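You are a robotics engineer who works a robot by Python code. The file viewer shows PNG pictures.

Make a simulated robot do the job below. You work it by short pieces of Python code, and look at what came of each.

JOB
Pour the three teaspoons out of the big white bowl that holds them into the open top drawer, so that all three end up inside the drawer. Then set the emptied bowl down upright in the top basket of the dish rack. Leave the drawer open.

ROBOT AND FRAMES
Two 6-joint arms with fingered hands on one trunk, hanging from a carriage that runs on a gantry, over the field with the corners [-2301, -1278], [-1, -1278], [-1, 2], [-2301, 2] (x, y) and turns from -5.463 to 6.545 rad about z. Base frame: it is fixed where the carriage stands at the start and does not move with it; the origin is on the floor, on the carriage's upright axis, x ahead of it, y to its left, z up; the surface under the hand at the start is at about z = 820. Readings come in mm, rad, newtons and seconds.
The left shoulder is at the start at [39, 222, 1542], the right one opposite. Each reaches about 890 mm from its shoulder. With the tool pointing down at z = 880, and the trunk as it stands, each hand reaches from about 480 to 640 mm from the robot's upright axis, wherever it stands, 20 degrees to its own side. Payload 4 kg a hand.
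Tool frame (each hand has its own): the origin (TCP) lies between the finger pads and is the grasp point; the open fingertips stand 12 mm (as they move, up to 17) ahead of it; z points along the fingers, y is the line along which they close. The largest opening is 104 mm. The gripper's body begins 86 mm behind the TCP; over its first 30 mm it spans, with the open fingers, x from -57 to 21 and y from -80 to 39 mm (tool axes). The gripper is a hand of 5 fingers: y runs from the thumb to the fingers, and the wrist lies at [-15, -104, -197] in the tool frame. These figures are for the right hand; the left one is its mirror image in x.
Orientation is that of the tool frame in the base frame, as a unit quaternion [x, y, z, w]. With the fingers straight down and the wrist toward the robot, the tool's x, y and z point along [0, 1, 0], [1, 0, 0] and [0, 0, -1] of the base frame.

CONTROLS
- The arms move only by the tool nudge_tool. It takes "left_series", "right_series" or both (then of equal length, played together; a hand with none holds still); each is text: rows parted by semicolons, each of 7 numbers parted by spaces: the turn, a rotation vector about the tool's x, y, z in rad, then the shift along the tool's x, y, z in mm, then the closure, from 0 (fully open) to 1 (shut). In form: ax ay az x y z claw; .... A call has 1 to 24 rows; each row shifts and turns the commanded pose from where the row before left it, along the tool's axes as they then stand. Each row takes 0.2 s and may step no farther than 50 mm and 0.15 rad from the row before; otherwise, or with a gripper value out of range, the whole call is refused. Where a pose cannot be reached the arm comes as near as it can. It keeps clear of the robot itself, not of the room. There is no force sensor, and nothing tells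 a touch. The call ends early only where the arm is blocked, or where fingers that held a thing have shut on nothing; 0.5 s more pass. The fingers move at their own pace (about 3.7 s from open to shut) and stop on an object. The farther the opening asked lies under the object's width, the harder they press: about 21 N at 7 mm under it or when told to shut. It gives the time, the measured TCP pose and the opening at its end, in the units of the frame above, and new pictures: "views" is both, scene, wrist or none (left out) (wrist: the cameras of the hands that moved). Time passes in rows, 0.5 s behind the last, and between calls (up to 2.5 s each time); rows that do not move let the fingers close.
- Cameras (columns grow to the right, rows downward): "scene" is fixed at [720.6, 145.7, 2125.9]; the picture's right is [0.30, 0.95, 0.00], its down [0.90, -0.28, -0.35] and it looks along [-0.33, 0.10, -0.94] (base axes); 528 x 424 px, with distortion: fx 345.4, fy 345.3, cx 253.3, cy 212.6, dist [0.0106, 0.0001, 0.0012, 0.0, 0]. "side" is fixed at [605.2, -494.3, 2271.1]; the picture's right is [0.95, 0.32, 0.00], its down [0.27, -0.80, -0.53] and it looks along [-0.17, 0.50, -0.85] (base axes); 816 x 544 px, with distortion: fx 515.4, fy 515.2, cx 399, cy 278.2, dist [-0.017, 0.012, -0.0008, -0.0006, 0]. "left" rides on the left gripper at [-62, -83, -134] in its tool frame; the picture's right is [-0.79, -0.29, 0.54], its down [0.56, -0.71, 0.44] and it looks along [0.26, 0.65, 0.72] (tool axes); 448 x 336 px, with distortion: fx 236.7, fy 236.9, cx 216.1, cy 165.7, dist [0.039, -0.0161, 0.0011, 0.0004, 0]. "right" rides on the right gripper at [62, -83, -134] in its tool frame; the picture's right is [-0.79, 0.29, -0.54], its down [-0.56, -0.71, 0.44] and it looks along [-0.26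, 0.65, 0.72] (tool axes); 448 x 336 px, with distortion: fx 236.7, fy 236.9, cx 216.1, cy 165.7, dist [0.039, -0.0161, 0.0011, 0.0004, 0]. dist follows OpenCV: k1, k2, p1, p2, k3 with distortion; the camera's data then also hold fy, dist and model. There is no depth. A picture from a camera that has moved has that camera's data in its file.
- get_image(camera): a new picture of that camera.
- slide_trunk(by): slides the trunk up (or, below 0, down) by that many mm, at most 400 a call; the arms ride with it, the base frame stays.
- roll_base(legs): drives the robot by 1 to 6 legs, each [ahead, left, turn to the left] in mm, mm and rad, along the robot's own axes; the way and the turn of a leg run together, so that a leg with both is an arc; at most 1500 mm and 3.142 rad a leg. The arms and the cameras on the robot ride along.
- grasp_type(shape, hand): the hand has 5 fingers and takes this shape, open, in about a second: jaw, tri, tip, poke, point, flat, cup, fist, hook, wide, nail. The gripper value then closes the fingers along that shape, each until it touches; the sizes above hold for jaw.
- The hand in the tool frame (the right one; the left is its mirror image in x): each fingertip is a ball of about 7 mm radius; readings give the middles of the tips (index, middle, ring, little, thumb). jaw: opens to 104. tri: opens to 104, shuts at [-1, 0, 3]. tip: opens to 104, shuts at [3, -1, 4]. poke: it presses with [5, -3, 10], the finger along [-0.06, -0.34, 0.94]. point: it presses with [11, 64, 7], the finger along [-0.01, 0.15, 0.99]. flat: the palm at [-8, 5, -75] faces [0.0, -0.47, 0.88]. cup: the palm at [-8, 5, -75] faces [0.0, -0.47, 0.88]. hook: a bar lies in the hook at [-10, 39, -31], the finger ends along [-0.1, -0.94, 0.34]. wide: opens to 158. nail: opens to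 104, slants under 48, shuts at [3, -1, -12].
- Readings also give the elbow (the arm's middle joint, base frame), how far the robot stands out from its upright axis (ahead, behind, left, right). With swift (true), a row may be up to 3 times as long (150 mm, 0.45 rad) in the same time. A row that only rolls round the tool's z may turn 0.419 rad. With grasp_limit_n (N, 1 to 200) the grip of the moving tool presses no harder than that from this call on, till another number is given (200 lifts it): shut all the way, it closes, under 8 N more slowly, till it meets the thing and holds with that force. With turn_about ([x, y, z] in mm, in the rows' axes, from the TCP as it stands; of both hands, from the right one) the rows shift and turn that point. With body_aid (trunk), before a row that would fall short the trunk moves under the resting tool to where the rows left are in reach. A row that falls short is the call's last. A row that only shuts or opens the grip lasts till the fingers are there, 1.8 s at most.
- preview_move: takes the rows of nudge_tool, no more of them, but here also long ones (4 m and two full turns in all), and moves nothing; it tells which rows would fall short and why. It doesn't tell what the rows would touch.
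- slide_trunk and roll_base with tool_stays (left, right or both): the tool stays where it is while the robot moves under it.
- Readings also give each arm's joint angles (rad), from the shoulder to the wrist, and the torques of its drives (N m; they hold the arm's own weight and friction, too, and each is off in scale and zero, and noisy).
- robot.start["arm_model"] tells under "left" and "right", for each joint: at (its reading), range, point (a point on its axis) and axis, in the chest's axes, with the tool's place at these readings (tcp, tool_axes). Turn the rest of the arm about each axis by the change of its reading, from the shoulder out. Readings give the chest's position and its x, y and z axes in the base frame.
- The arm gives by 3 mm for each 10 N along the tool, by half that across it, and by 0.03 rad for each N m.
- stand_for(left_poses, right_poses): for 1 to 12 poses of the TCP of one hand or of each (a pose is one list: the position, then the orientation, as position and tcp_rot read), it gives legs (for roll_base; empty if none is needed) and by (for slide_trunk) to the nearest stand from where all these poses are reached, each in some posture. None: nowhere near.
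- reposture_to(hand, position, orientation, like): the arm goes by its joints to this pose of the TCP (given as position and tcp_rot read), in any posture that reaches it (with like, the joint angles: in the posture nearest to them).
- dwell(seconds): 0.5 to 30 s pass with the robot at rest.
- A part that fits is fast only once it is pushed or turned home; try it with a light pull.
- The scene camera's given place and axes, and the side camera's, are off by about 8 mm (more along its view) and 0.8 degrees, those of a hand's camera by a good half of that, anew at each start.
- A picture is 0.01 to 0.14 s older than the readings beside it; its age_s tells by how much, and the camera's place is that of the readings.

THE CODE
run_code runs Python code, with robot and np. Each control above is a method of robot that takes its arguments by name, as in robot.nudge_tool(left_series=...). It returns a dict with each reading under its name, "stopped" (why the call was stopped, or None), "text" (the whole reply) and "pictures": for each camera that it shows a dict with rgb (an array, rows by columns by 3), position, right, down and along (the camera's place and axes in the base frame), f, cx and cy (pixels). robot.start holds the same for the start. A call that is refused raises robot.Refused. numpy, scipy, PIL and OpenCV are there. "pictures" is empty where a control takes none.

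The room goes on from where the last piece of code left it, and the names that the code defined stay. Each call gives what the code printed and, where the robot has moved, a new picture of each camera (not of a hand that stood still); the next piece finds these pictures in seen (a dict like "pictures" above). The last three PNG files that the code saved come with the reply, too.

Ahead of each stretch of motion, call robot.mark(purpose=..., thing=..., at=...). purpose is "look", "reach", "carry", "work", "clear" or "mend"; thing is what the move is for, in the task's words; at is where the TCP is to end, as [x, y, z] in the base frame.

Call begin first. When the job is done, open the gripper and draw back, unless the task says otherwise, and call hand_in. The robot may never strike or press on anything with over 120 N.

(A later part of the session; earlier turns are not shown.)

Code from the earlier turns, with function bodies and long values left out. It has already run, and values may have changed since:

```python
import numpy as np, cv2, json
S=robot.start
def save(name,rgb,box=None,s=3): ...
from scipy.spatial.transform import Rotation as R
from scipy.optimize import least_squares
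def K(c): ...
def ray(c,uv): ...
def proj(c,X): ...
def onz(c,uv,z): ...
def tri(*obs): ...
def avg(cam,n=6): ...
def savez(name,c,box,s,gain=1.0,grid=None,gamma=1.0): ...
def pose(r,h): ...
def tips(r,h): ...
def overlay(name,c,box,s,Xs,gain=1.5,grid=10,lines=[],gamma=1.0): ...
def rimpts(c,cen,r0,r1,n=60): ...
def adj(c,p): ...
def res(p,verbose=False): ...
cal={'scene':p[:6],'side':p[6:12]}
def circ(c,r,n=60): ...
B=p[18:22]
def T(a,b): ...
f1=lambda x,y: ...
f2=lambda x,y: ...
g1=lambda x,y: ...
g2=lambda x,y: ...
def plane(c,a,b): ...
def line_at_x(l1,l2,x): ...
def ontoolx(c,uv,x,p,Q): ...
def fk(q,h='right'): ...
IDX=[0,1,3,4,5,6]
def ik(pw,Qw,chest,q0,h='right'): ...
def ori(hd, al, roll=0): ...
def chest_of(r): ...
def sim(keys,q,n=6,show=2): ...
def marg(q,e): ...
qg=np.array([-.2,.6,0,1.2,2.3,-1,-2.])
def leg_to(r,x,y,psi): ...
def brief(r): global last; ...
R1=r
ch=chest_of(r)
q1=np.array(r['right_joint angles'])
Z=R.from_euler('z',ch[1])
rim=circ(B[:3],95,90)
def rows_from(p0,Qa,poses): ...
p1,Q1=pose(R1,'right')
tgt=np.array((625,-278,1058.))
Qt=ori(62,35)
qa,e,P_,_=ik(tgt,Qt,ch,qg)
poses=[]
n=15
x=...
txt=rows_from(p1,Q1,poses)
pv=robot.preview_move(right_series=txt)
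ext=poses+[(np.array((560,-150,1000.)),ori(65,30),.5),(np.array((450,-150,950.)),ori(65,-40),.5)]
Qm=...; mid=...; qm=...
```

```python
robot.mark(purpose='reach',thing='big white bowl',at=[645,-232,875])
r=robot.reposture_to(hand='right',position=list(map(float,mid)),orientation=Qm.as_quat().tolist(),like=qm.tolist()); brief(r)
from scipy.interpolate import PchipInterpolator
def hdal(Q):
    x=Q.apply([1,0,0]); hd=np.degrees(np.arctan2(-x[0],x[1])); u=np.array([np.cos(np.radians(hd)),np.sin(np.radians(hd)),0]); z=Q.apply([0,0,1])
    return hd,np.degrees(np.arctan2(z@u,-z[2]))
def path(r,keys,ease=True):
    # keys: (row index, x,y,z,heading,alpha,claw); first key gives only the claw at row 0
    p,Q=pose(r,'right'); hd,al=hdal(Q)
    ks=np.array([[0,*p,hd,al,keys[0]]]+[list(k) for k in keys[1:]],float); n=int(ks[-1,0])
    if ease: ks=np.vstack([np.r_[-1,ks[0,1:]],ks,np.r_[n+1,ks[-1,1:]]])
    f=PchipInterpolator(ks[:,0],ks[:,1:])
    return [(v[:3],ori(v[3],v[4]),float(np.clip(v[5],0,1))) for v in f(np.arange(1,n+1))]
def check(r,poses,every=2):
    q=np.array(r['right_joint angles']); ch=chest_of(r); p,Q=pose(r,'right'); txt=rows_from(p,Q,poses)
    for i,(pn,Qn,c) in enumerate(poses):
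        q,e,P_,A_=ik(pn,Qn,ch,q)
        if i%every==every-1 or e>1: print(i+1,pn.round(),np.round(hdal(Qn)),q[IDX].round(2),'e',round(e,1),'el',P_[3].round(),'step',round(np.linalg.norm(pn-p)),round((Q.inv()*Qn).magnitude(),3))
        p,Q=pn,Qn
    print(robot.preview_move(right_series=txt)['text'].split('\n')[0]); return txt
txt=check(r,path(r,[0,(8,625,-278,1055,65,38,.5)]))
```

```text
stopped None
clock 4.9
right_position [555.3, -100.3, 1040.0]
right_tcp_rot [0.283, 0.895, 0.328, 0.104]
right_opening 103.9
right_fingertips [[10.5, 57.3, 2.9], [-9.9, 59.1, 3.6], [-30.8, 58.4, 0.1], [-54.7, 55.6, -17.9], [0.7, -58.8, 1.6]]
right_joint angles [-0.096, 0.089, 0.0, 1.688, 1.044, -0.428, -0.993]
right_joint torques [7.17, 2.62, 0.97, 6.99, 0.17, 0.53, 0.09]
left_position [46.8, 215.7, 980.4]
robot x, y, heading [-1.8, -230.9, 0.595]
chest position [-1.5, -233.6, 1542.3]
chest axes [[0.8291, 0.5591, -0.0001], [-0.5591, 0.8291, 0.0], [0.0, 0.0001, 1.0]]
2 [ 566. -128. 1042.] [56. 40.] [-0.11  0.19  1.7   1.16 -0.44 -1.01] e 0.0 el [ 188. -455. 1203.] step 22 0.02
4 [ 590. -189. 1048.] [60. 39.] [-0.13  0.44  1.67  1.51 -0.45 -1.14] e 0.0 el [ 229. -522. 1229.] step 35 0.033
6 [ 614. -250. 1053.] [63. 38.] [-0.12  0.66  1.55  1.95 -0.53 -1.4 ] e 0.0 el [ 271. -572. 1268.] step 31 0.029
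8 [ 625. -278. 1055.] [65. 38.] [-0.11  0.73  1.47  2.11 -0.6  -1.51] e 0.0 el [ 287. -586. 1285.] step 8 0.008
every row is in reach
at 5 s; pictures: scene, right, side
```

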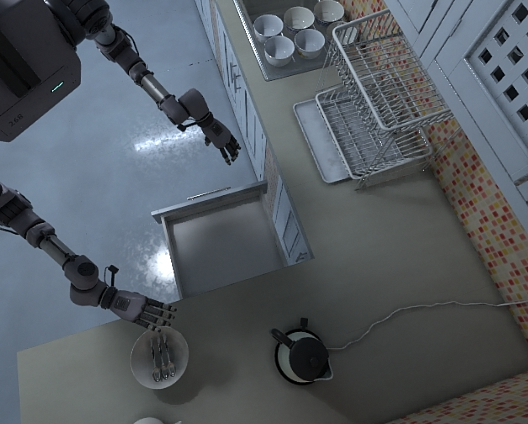

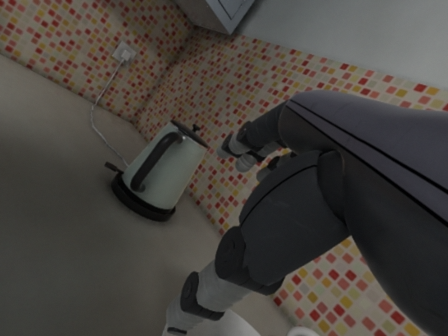

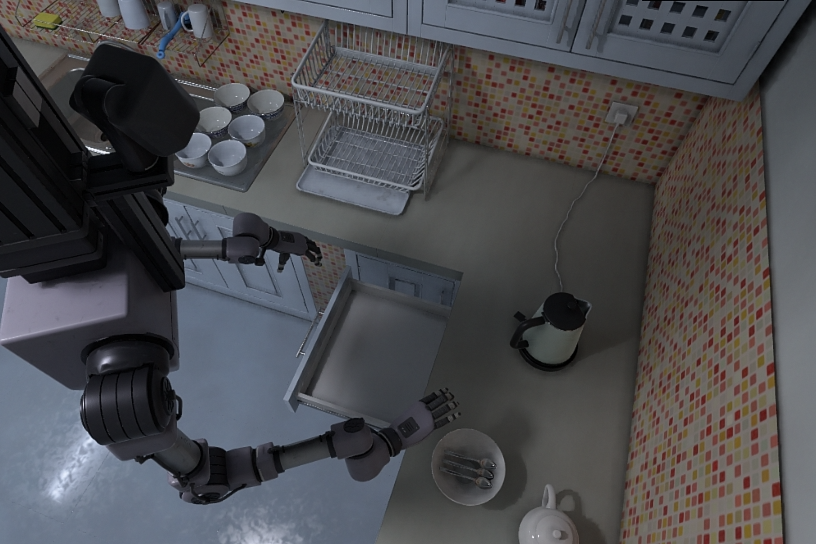

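```python
R2=r; snap2={k:avg(k,4) for k in('scene','side','right')}
ps=path(r,[0,(8,625,-278,1055,65,38,.55)]); ps=[(a,b,.55) for a,b,c in ps]
r=robot.nudge_tool(right_series=rows_from(*pose(r,'right'),ps)); print(r['stopped'],r['right_position'],r['right_opening'])
R3=r; snap3={k:avg(k,4) for k in('right',)}
if not r['stopped']:
    r=robot.slide_trunk(by=-110); brief(r)
    R4=r; snap4={k:avg(k,4) for k in('scene','side','right')}
    L=[circ(B[:3],B[3])]
    overlay('a.png',snap4['right'],(0,0,448,336),3,tips(r,'right'),1.7,20,L)
    overlay('b.png',adj(snap4['side'],cal['side']),(370,400,540,544),6,tips(r,'right'),1.6,10,L)
    overlay('c.png',adj(snap4['scene'],cal['scene']),(30,290,210,420),6,tips(r,'right'),1.6,10,L)
```

```text
None [626.4, -278.2, 1055.0] 46.3
stopped None
clock 8.8
right_position [626.4, -275.5, 944.9]
right_tcp_rot [0.204, 0.924, 0.316, 0.067]
right_opening 46.6
right_fingertips [[8.9, 29.8, 3.5], [-10.0, 29.4, 4.0], [-29.1, 31.1, -0.1], [-50.4, 31.4, -11.1], [0.0, -31.2, 3.0]]
right_joint angles [-0.103, 0.731, 0.0, 1.471, 2.098, -0.604, -1.494]
right_joint torques [7.43, 12.73, 0.76, 4.36, 0.77, -0.24, 0.05]
left_position [46.1, 216.3, 871.8]
robot x, y, heading [-1.8, -230.9, 0.595]
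chest position [-1.0, -234.1, 1432.2]
chest axes [[0.8291, 0.5591, 0.0001], [-0.5591, 0.8291, 0.0], [-0.0001, -0.0001, 1.0]]
at 9 s; pictures: scene, right, left, side, a.png, b.png, c.png
```

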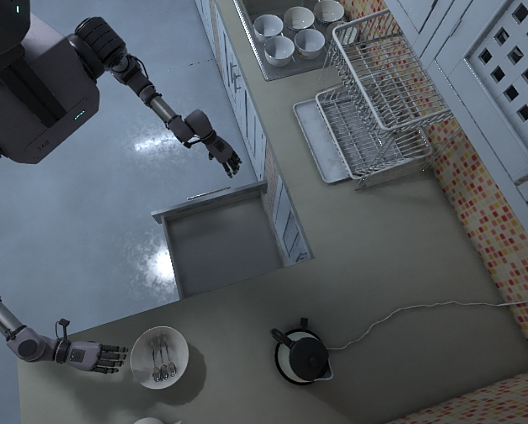

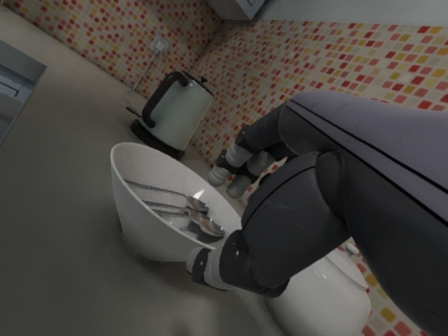

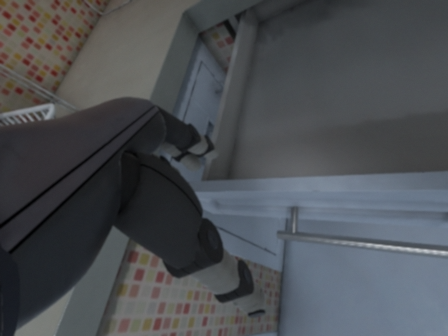

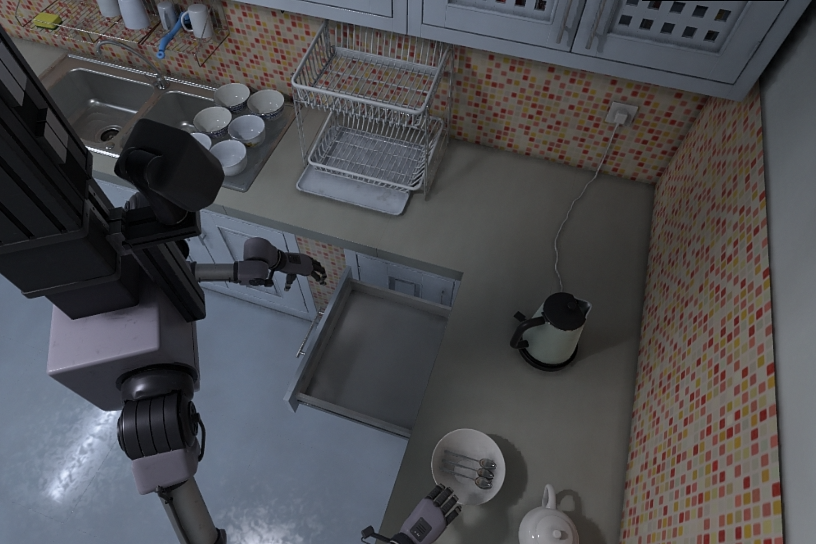

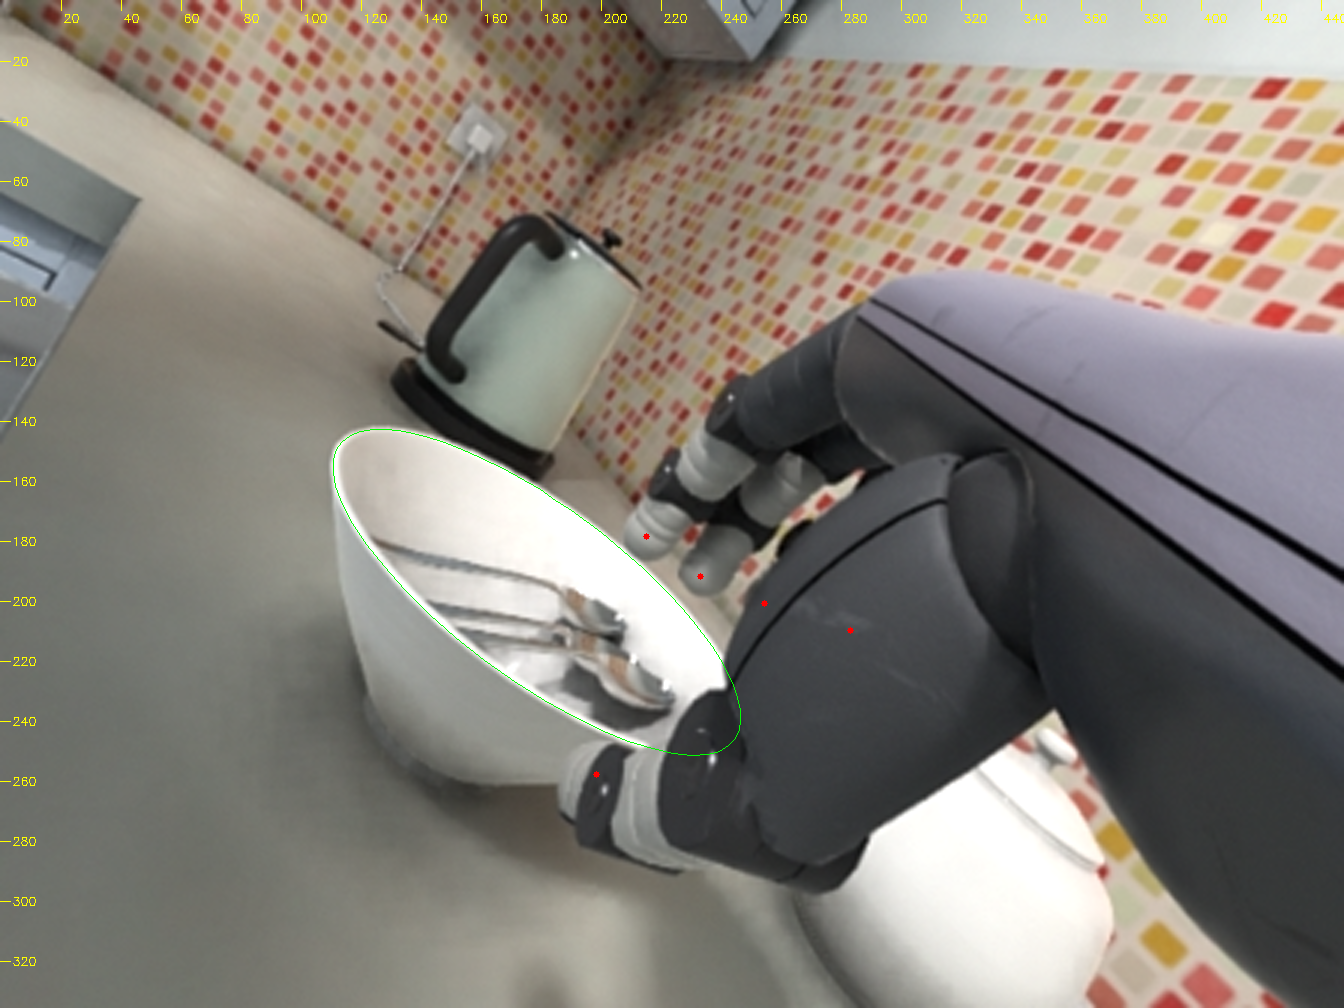

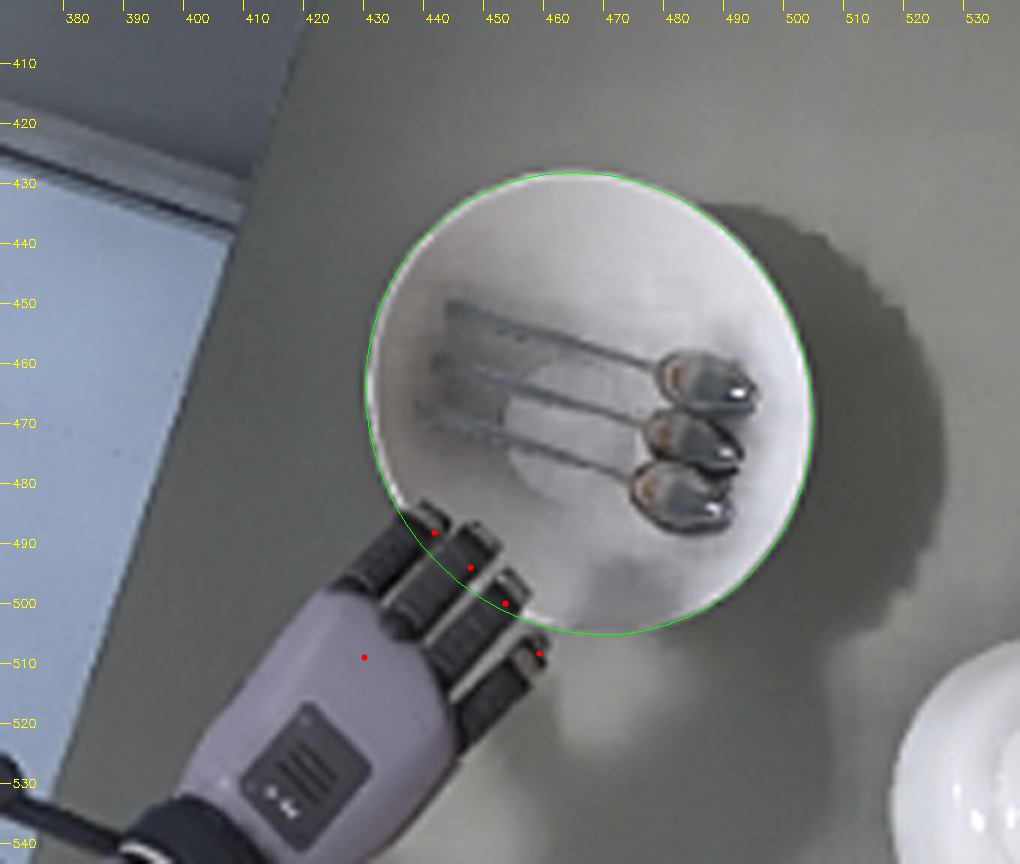

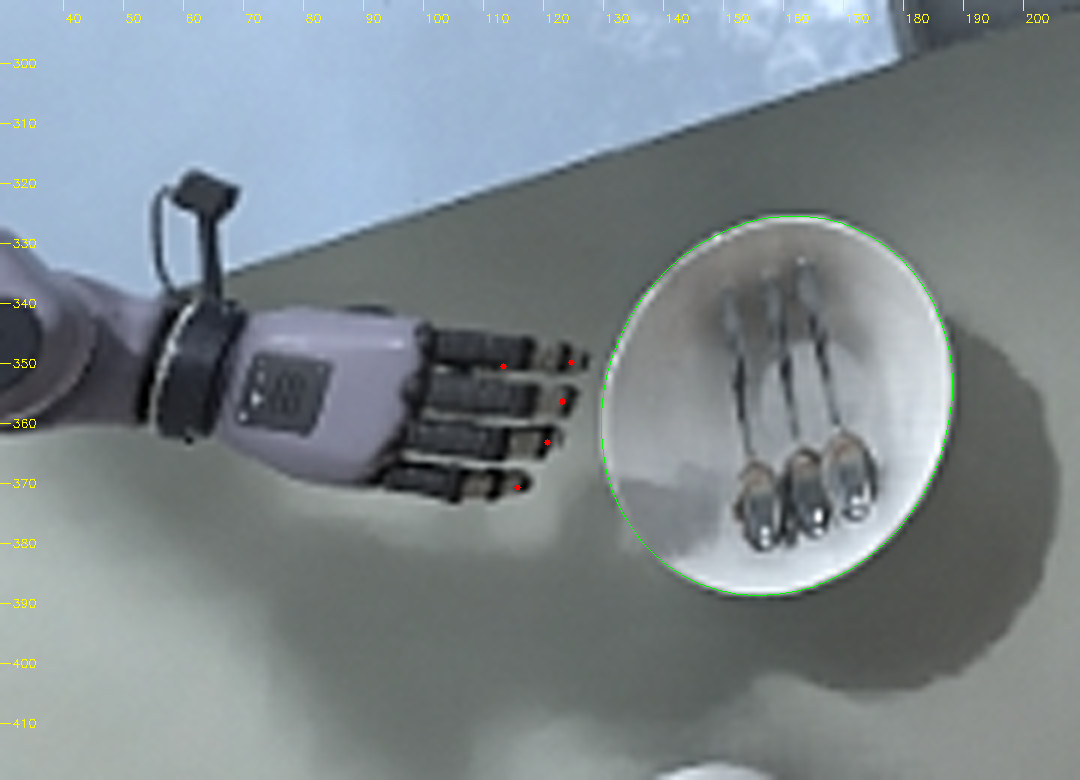

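```python
c4=snap4['right']; p4,Q4=pose(R4,'right')
sil=np.array([(333,500),(334,540),(338,580),(346,620),(357,660),(368,690),(385,720),(410,748),(445,772),(480,783),(520,785),(555,783)])/3-.5
for z in range(820,906,7): print(z,round(min(np.linalg.norm(onz(c4,uv,z)[:2]-B[:2]) for uv in sil),1),end='; ')
print()
for n,uv,x in[('tip',(647,533),9),('dip',(668,473),17),('pip',(727,405),18),('tIP',(598,795),9),('tMCP',(703,765),13)]: print(n,ontoolx(c4,np.array(uv)/3-.5+[0,1.5],x,p4,Q4))
savez('a.png',c4,(100,100,320,310),6,1.5,10)
```

```text
820 25.3; 827 35.0; 834 43.4; 841 50.4; 848 56.6; 855 62.3; 862 68.3; 869 73.3; 876 78.9; 883 82.6; 890 87.0; 897 90.7; 904 97.0; 
tip [ 9.  28.7  2.5]
dip [ 17.   32.1 -16.7]
pip [ 18.   39.2 -38.4]
tIP [  9.  -44.  -21.3]
tMCP [ 13.  -46.9 -57.5]
at 9 s; pictures: a.png
```

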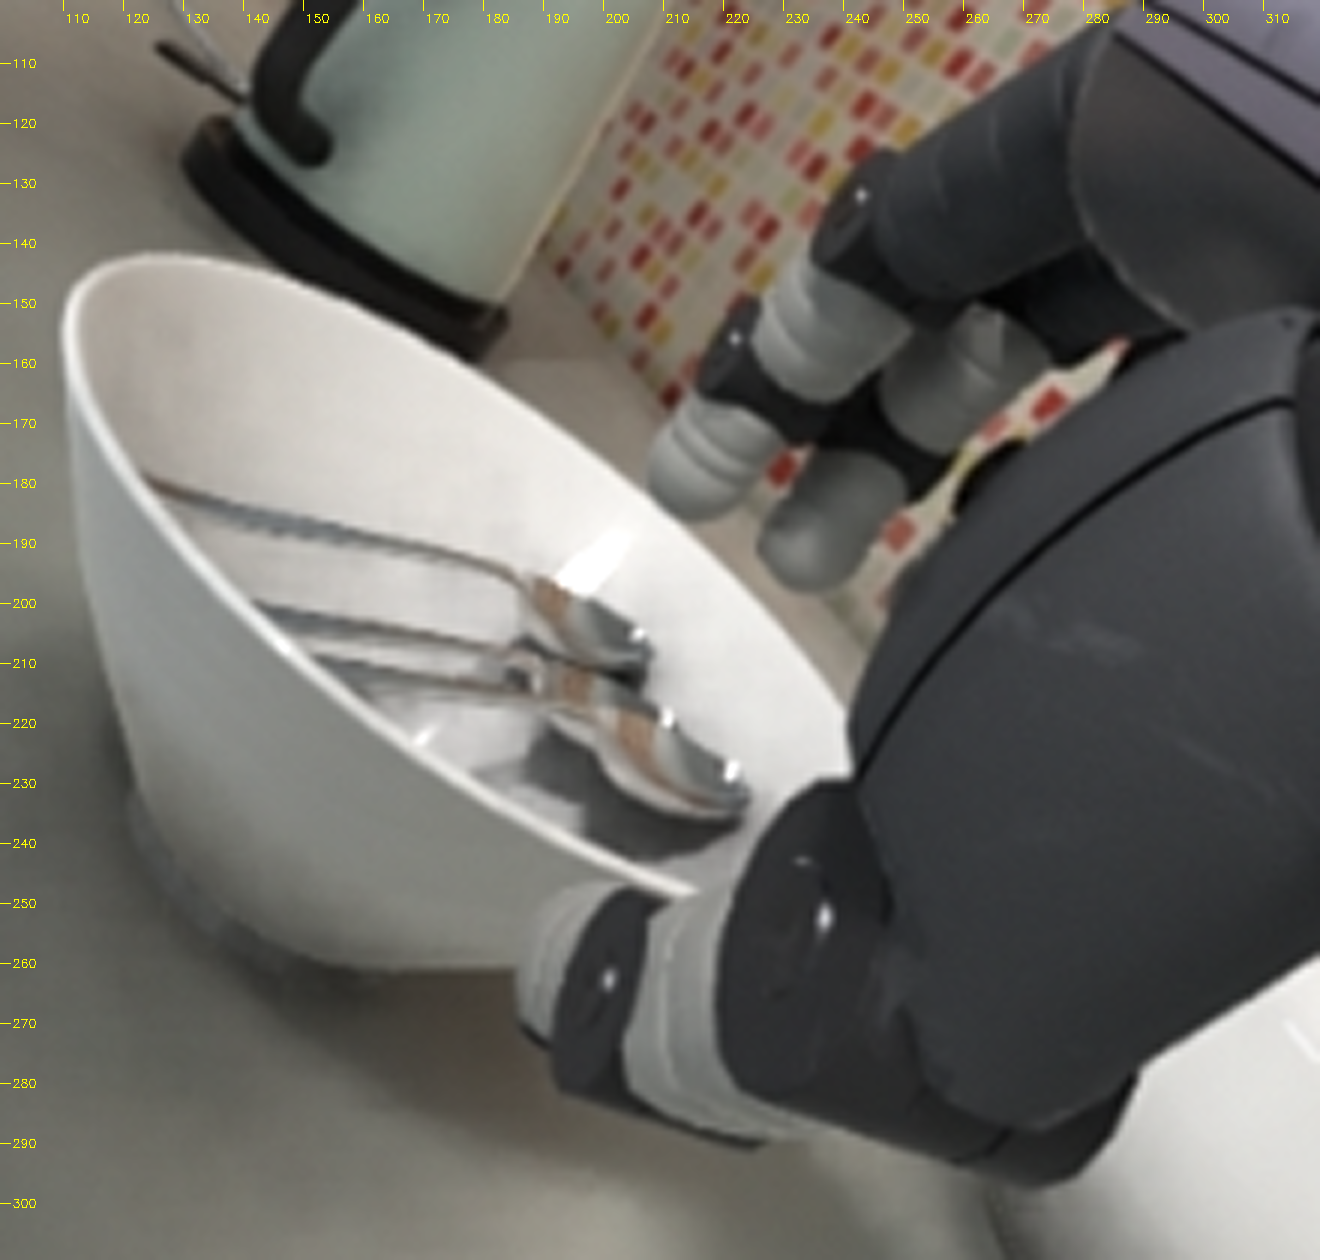

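```python
def bowlpt(cen,hd,rad,z,lat=6):
    a=np.radians(hd);u=np.array([np.cos(a),np.sin(a)]);l=np.array([-u[1],u[0]])
    return [*(np.array(cen[:2])-rad*u+lat*l),z]
ps=path(r,[.55,(3,*bowlpt(B,65,102,917),65,42,.55),(7,*bowlpt(B,65,75.5,873),65,45,.57)])
txt=check(r,ps)
robot.mark(purpose='reach',thing='big white bowl',at=[float(v) for v in ps[-1][0]])
r=robot.nudge_tool(right_series=txt); brief(r)
def look(r,L=[],bs=(370,380,560,544),bc=(50,280,230,420)):
    s={k:avg(k,3) for k in('scene','side','right')}
    s['scene']=adj(s['scene'],cal['scene']); s['side']=adj(s['side'],cal['side'])
    overlay('a.png',s['right'],(0,0,448,336),3,tips(r,'right'),1.5,20,L)
    overlay('b.png',s['side'],bs,6,tips(r,'right'),1.6,10,L)
    overlay('c.png',s['scene'],bc,6,tips(r,'right'),1.6,10,L)
    return s
R5=r; snap5=look(r,[circ(B[:3],B[3])])
```

```text
2 [ 628. -263.  929.] [65. 40.] [-0.05  0.66  1.37  2.16 -0.65 -1.63] e 0.0 el [ 289. -563. 1160.] step 14 0.032
4 [ 631. -247.  904.] [65. 43.] [ 0.04  0.59  1.19  2.23 -0.74 -1.8 ] e 0.0 el [ 297. -532. 1147.] step 15 0.018
6 [ 638. -233.  878.] [65. 45.] [ 0.16  0.52  0.95  2.27 -0.86 -1.95] e 0.0 el [ 316. -495. 1142.] step 14 0.013
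every row is in reach
stopped None
clock 10.6
right_position [639.1, -231.5, 874.3]
right_tcp_rot [0.2, 0.902, 0.372, 0.084]
right_opening 45.3
right_fingertips [[8.2, 28.4, 4.1], [-10.0, 29.4, 4.0], [-27.8, 29.7, -0.4], [-50.4, 31.4, -11.1], [0.0, -31.2, 3.0]]
right_joint angles [0.182, 0.51, 0.0, 0.895, 2.279, -0.883, -1.988]
right_joint torques [9.63, 11.75, 1.34, 5.47, 1.15, -0.68, 0.13]
left_position [46.0, 216.0, 871.3]
robot x, y, heading [-1.9, -230.9, 0.595]
chest position [-1.1, -234.3, 1432.2]
chest axes [[0.8291, 0.559, -0.0001], [-0.559, 0.8291, -0.0001], [0.0, 0.0001, 1.0]]
at 11 s; pictures: scene, right, side, a.png, b.png, c.png
```

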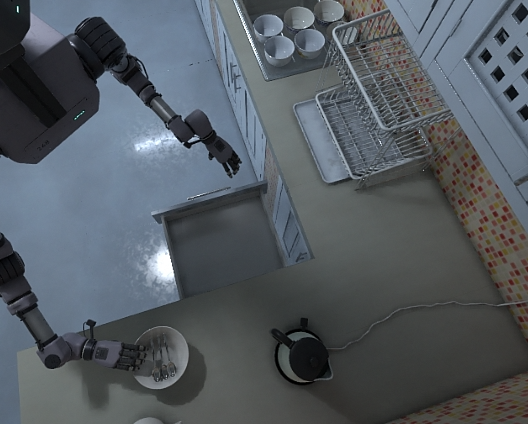

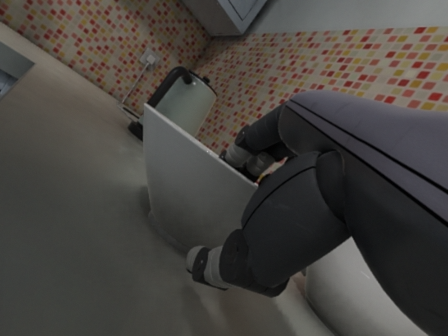

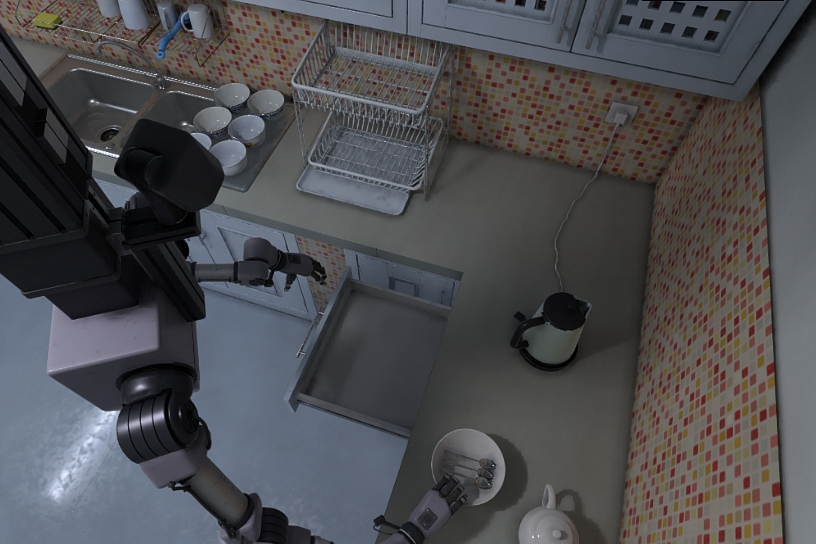

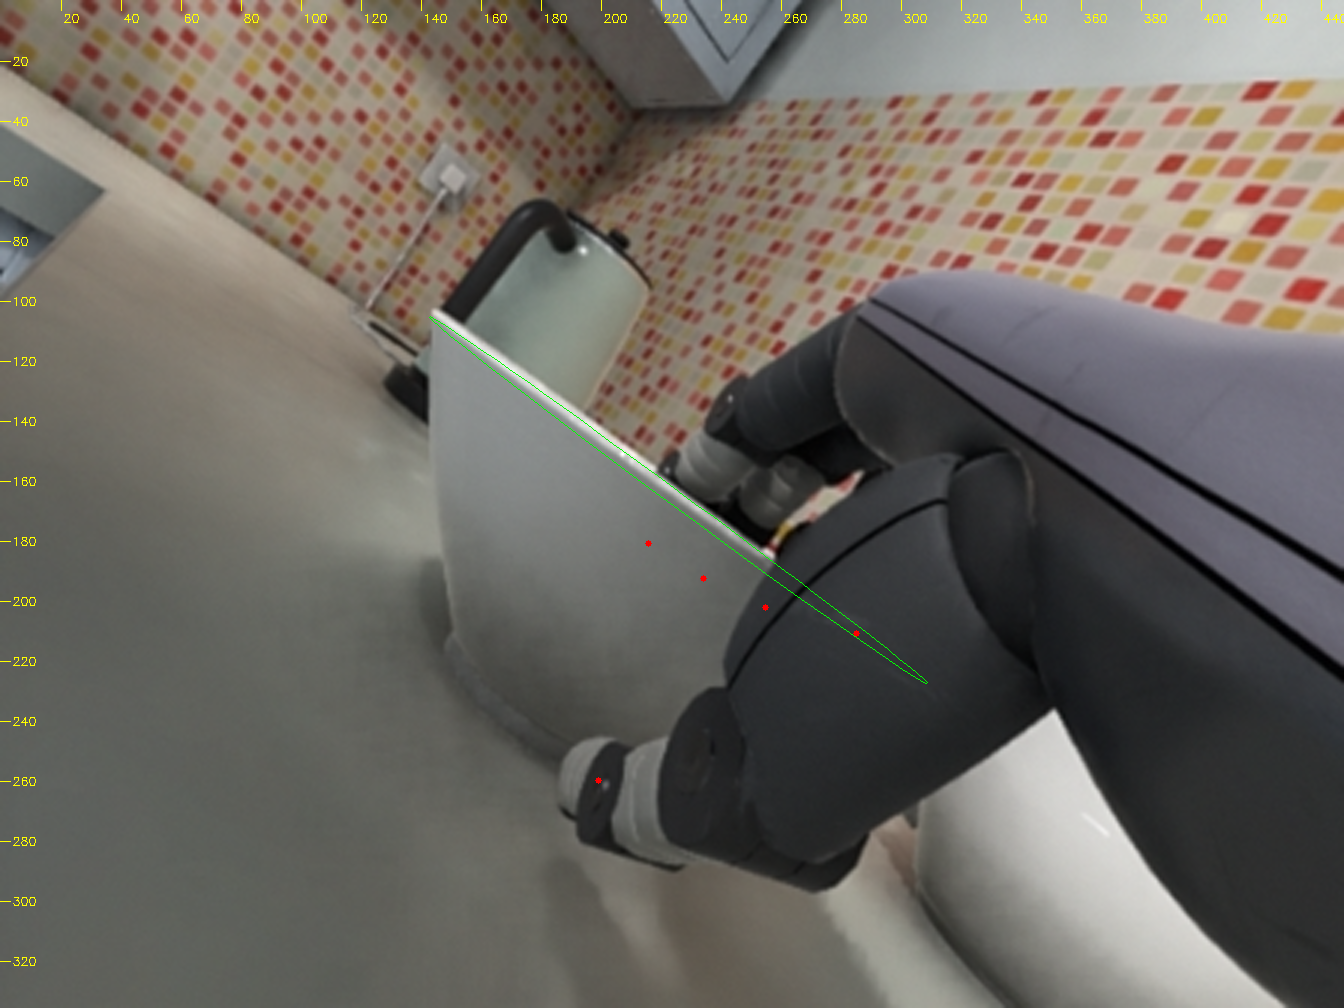

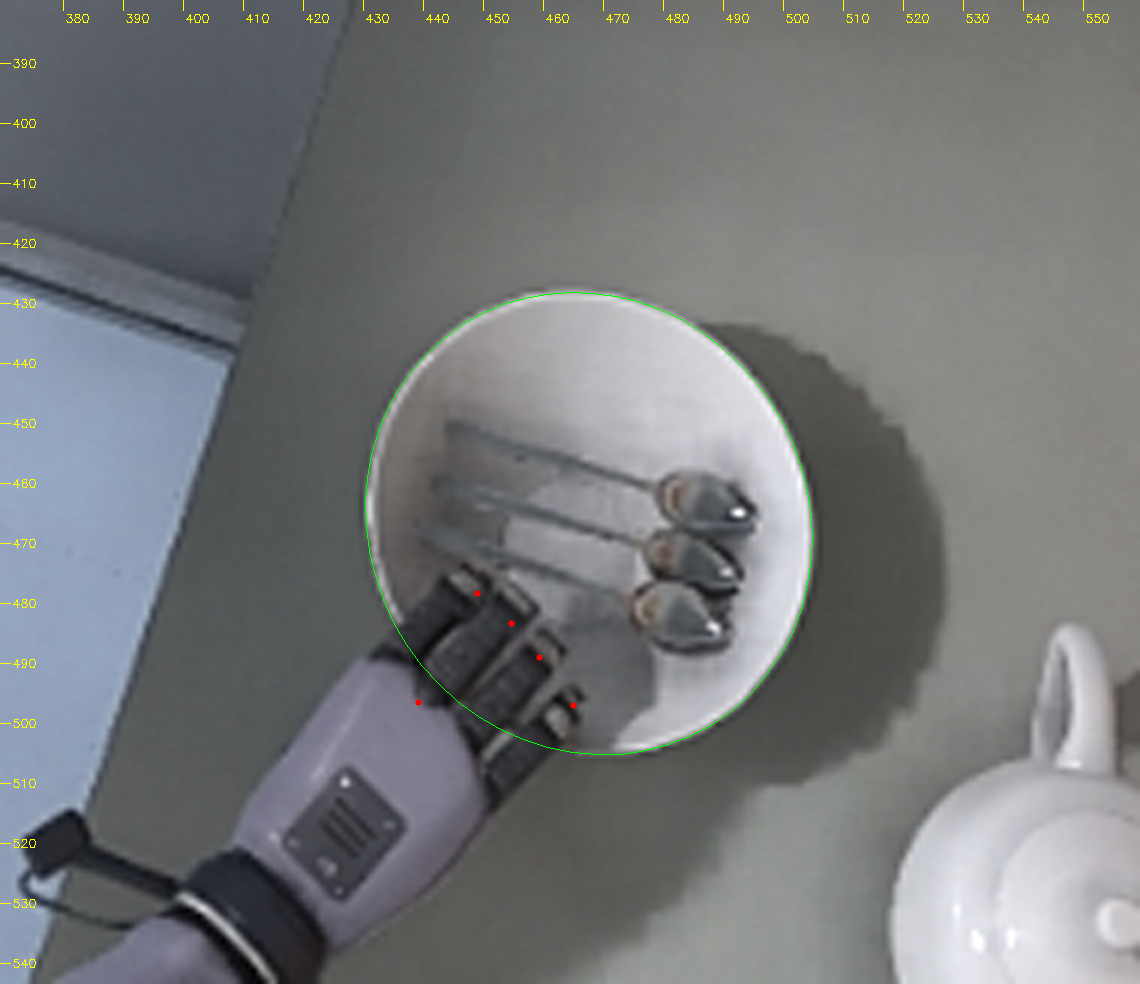

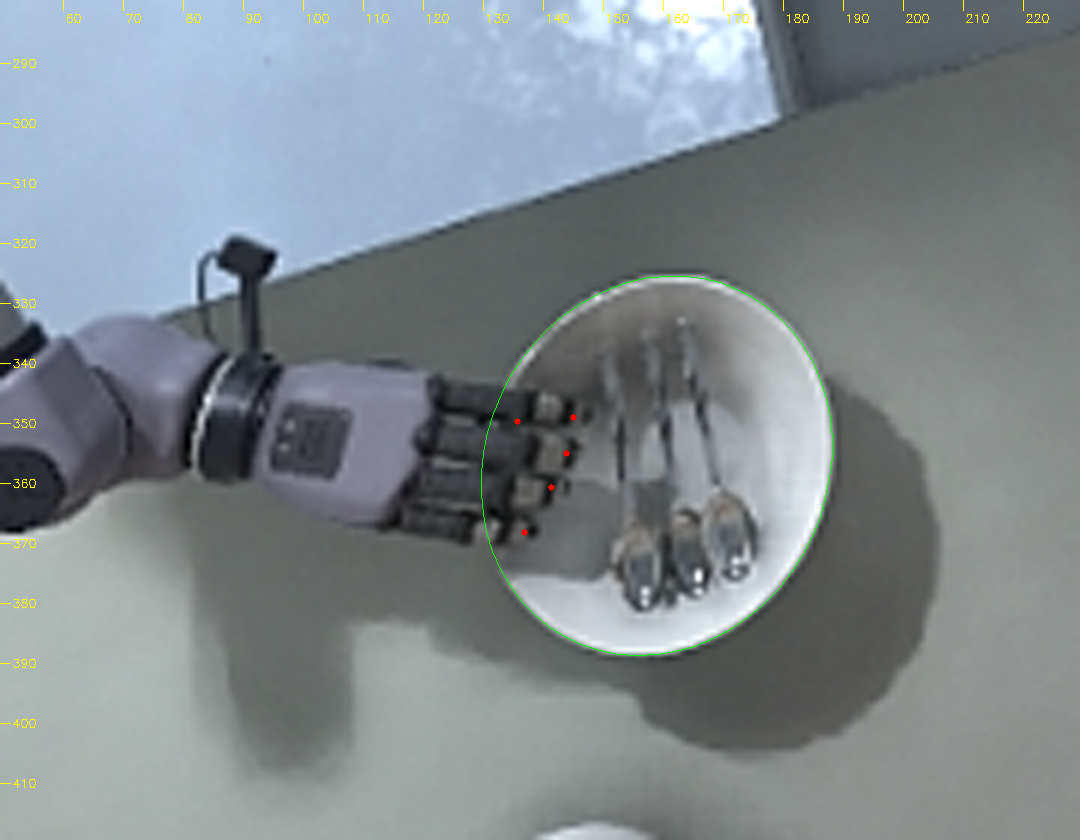

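```python
r=robot.nudge_tool(right_series='0 0 0 0 0 0 1'); brief(r)
R6=r; snap6=look(r,[circ(B[:3],B[3])])
```

```text
stopped None
clock 13.7
right_position [638.9, -232.1, 874.1]
right_tcp_rot [0.199, 0.903, 0.372, 0.084]
right_opening 5.4
right_fingertips [[6.8, 12.1, 4.7], [-10.3, 11.1, 4.8], [-26.3, 13.6, -0.9], [-48.1, 24.4, -12.3], [0.7, -2.7, 1.4]]
right_joint angles [0.185, 0.51, 0.0, 0.89, 2.278, -0.885, -1.99]
right_joint torques [9.75, 11.43, 0.49, 4.91, 1.24, -0.91, 0.2]
left_position [46.1, 216.3, 871.4]
robot x, y, heading [-1.9, -230.9, 0.595]
chest position [-1.0, -234.1, 1432.2]
chest axes [[0.8291, 0.559, 0.0001], [-0.559, 0.8291, 0.0], [0.0, -0.0001, 1.0]]
at 14 s; pictures: scene, right, side, a.png, b.png, c.png
```

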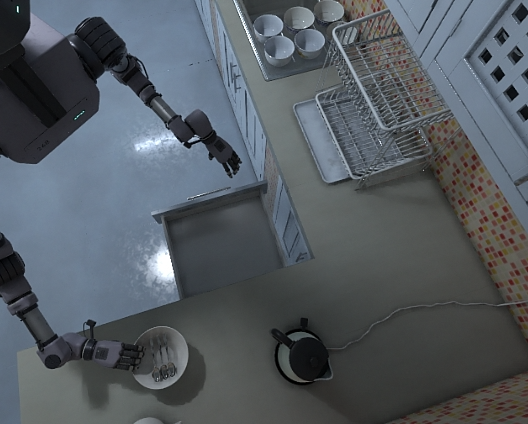

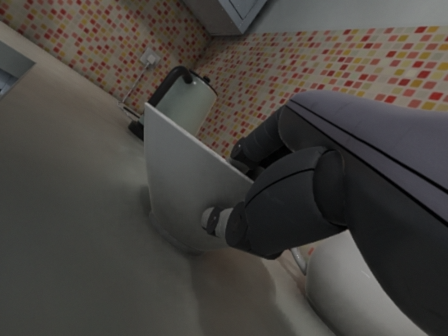

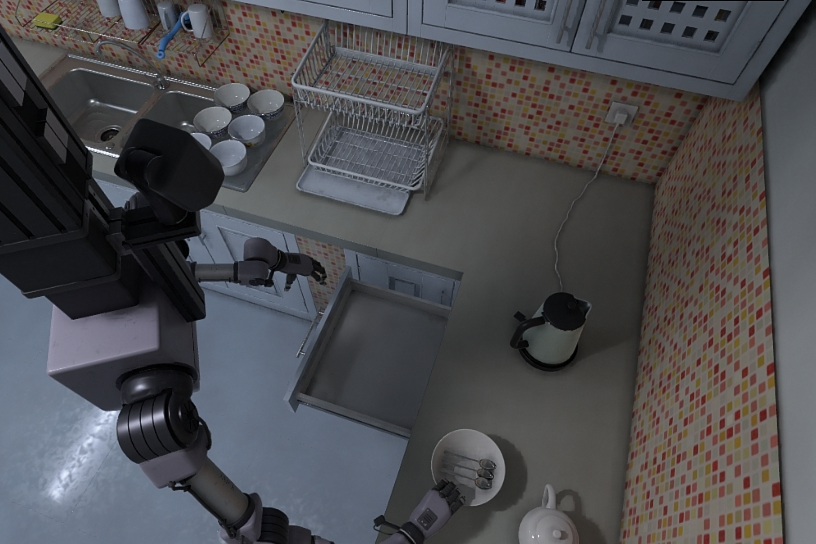

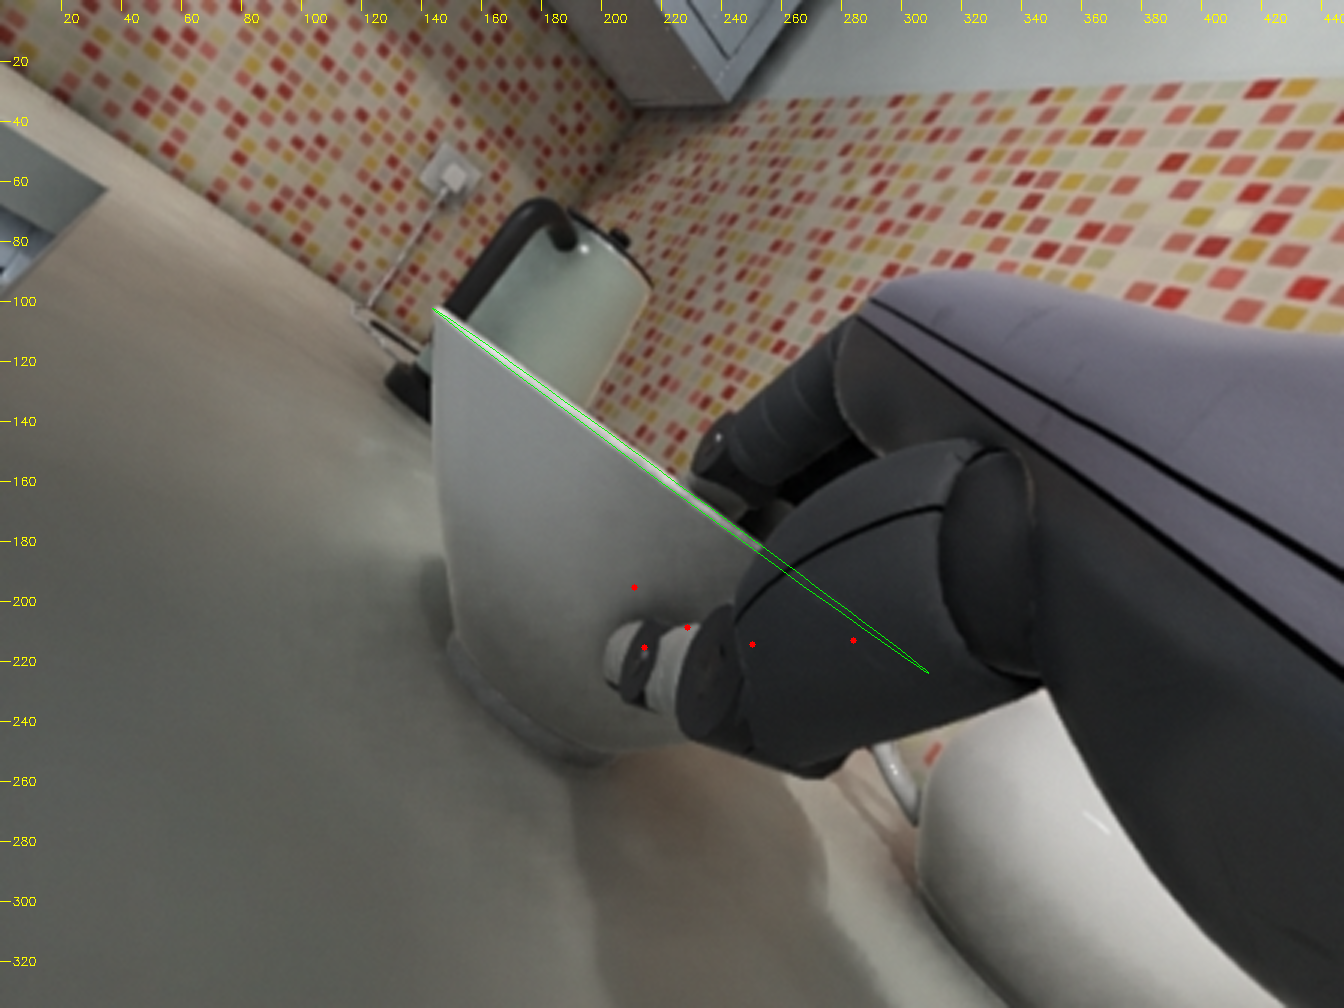

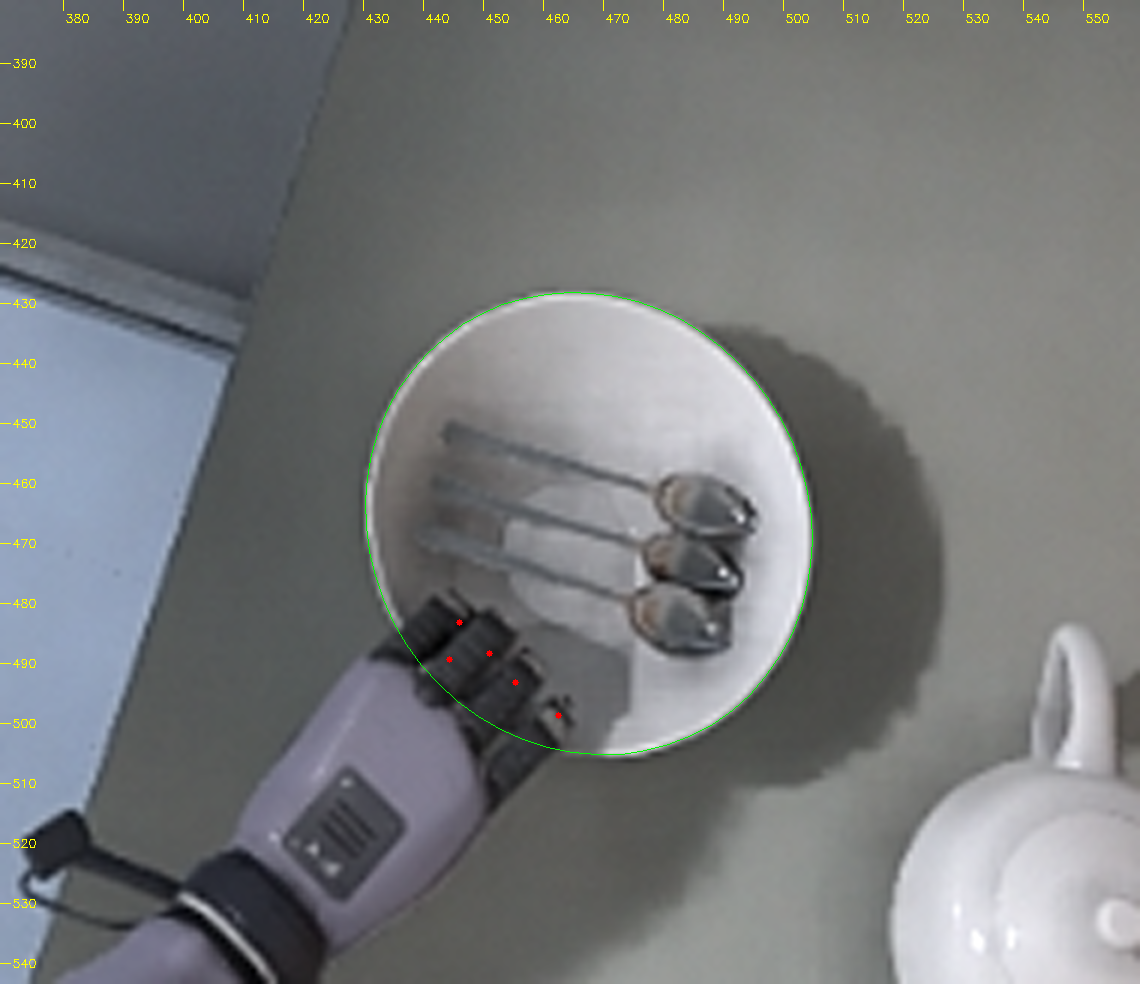

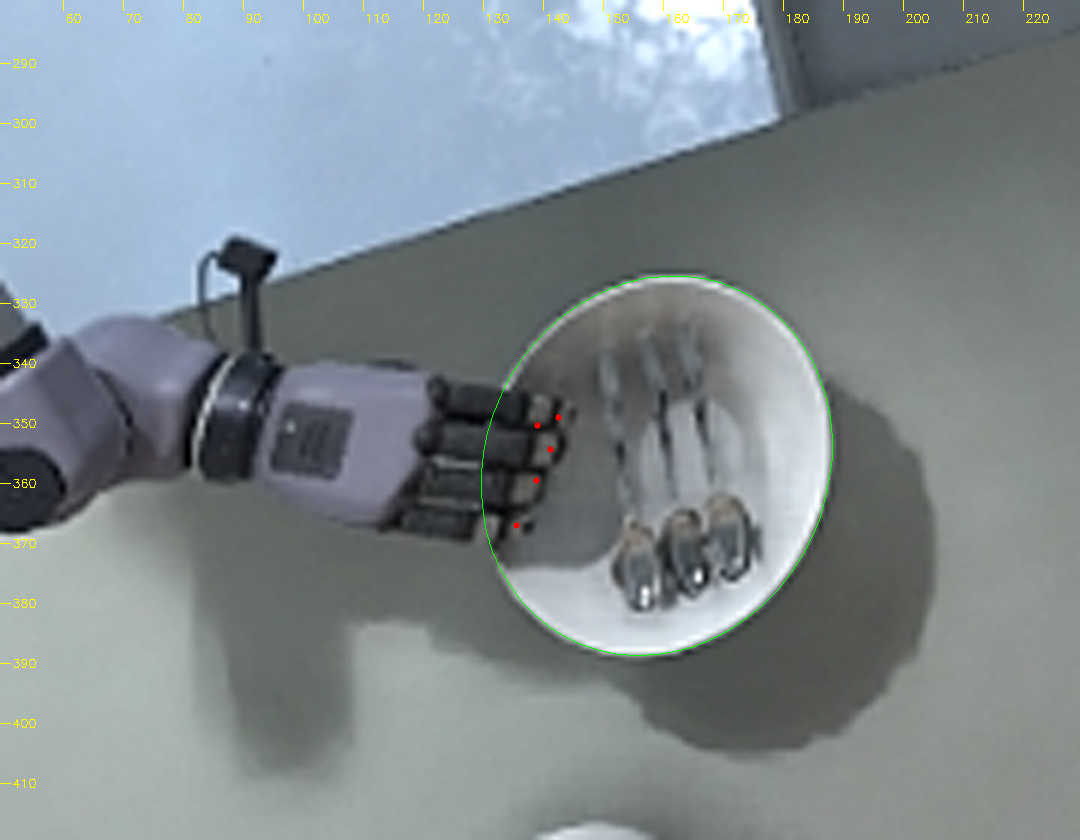

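```python
ps=path(r,[1,(6,632,-227,916,65,45,1)])
txt=check(r,ps,6)
robot.mark(purpose='carry',thing='big white bowl with the three teaspoons',at=[320,30,900])
r=robot.nudge_tool(right_series=txt); brief(r)
p6,Q6=pose(R6,'right'); bc_t=Q6.inv().apply(B[:3]-p6); bn_t=Q6.inv().apply([0,0,1])
def circn(c,n,rad,k=60):
    n=np.array(n,float); a=np.cross(n,[1,0.1,0]);a/=np.linalg.norm(a);b=np.cross(n,a);t=np.linspace(0,2*np.pi,k)[:,None]
    return np.array(c)+rad*(np.cos(t)*a+np.sin(t)*b)
def bowl_lines(r):
    p,Q=pose(r,'right'); c=p+Q.apply(bc_t); n=Q.apply(bn_t); return [circn(c,n,95),circn(c-85*n,n,36)]
R7=r; snap7=look(r,bowl_lines(r))
```

```text
6 [ 632. -227.  916.] [65. 45.] [ 0.04  0.56  1.22  2.22 -0.72 -1.79] e 0.0 el [ 295. -525. 1143.] step 3 0.0
every row is in reach
stopped None
clock 15.2
right_position [631.4, -227.7, 913.9]
right_tcp_rot [0.201, 0.904, 0.369, 0.082]
right_opening 6.2
right_fingertips [[6.6, 12.7, 4.3], [-10.3, 9.1, 3.7], [-26.8, 12.0, 0.1], [-48.5, 20.1, -13.3], [1.8, -2.8, 1.4]]
right_joint angles [0.047, 0.564, 0.0, 1.218, 2.213, -0.724, -1.782]
right_joint torques [12.93, 11.62, 0.62, 7.58, 2.12, -0.89, 0.2]
left_position [45.4, 215.8, 870.9]
robot x, y, heading [-1.8, -230.9, 0.595]
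chest position [-1.5, -234.2, 1432.1]
chest axes [[0.8291, 0.5591, -0.0005], [-0.5591, 0.8291, 0.0002], [0.0005, 0.0001, 1.0]]
at 15 s; pictures: scene, right, side, a.png, b.png, c.png
```

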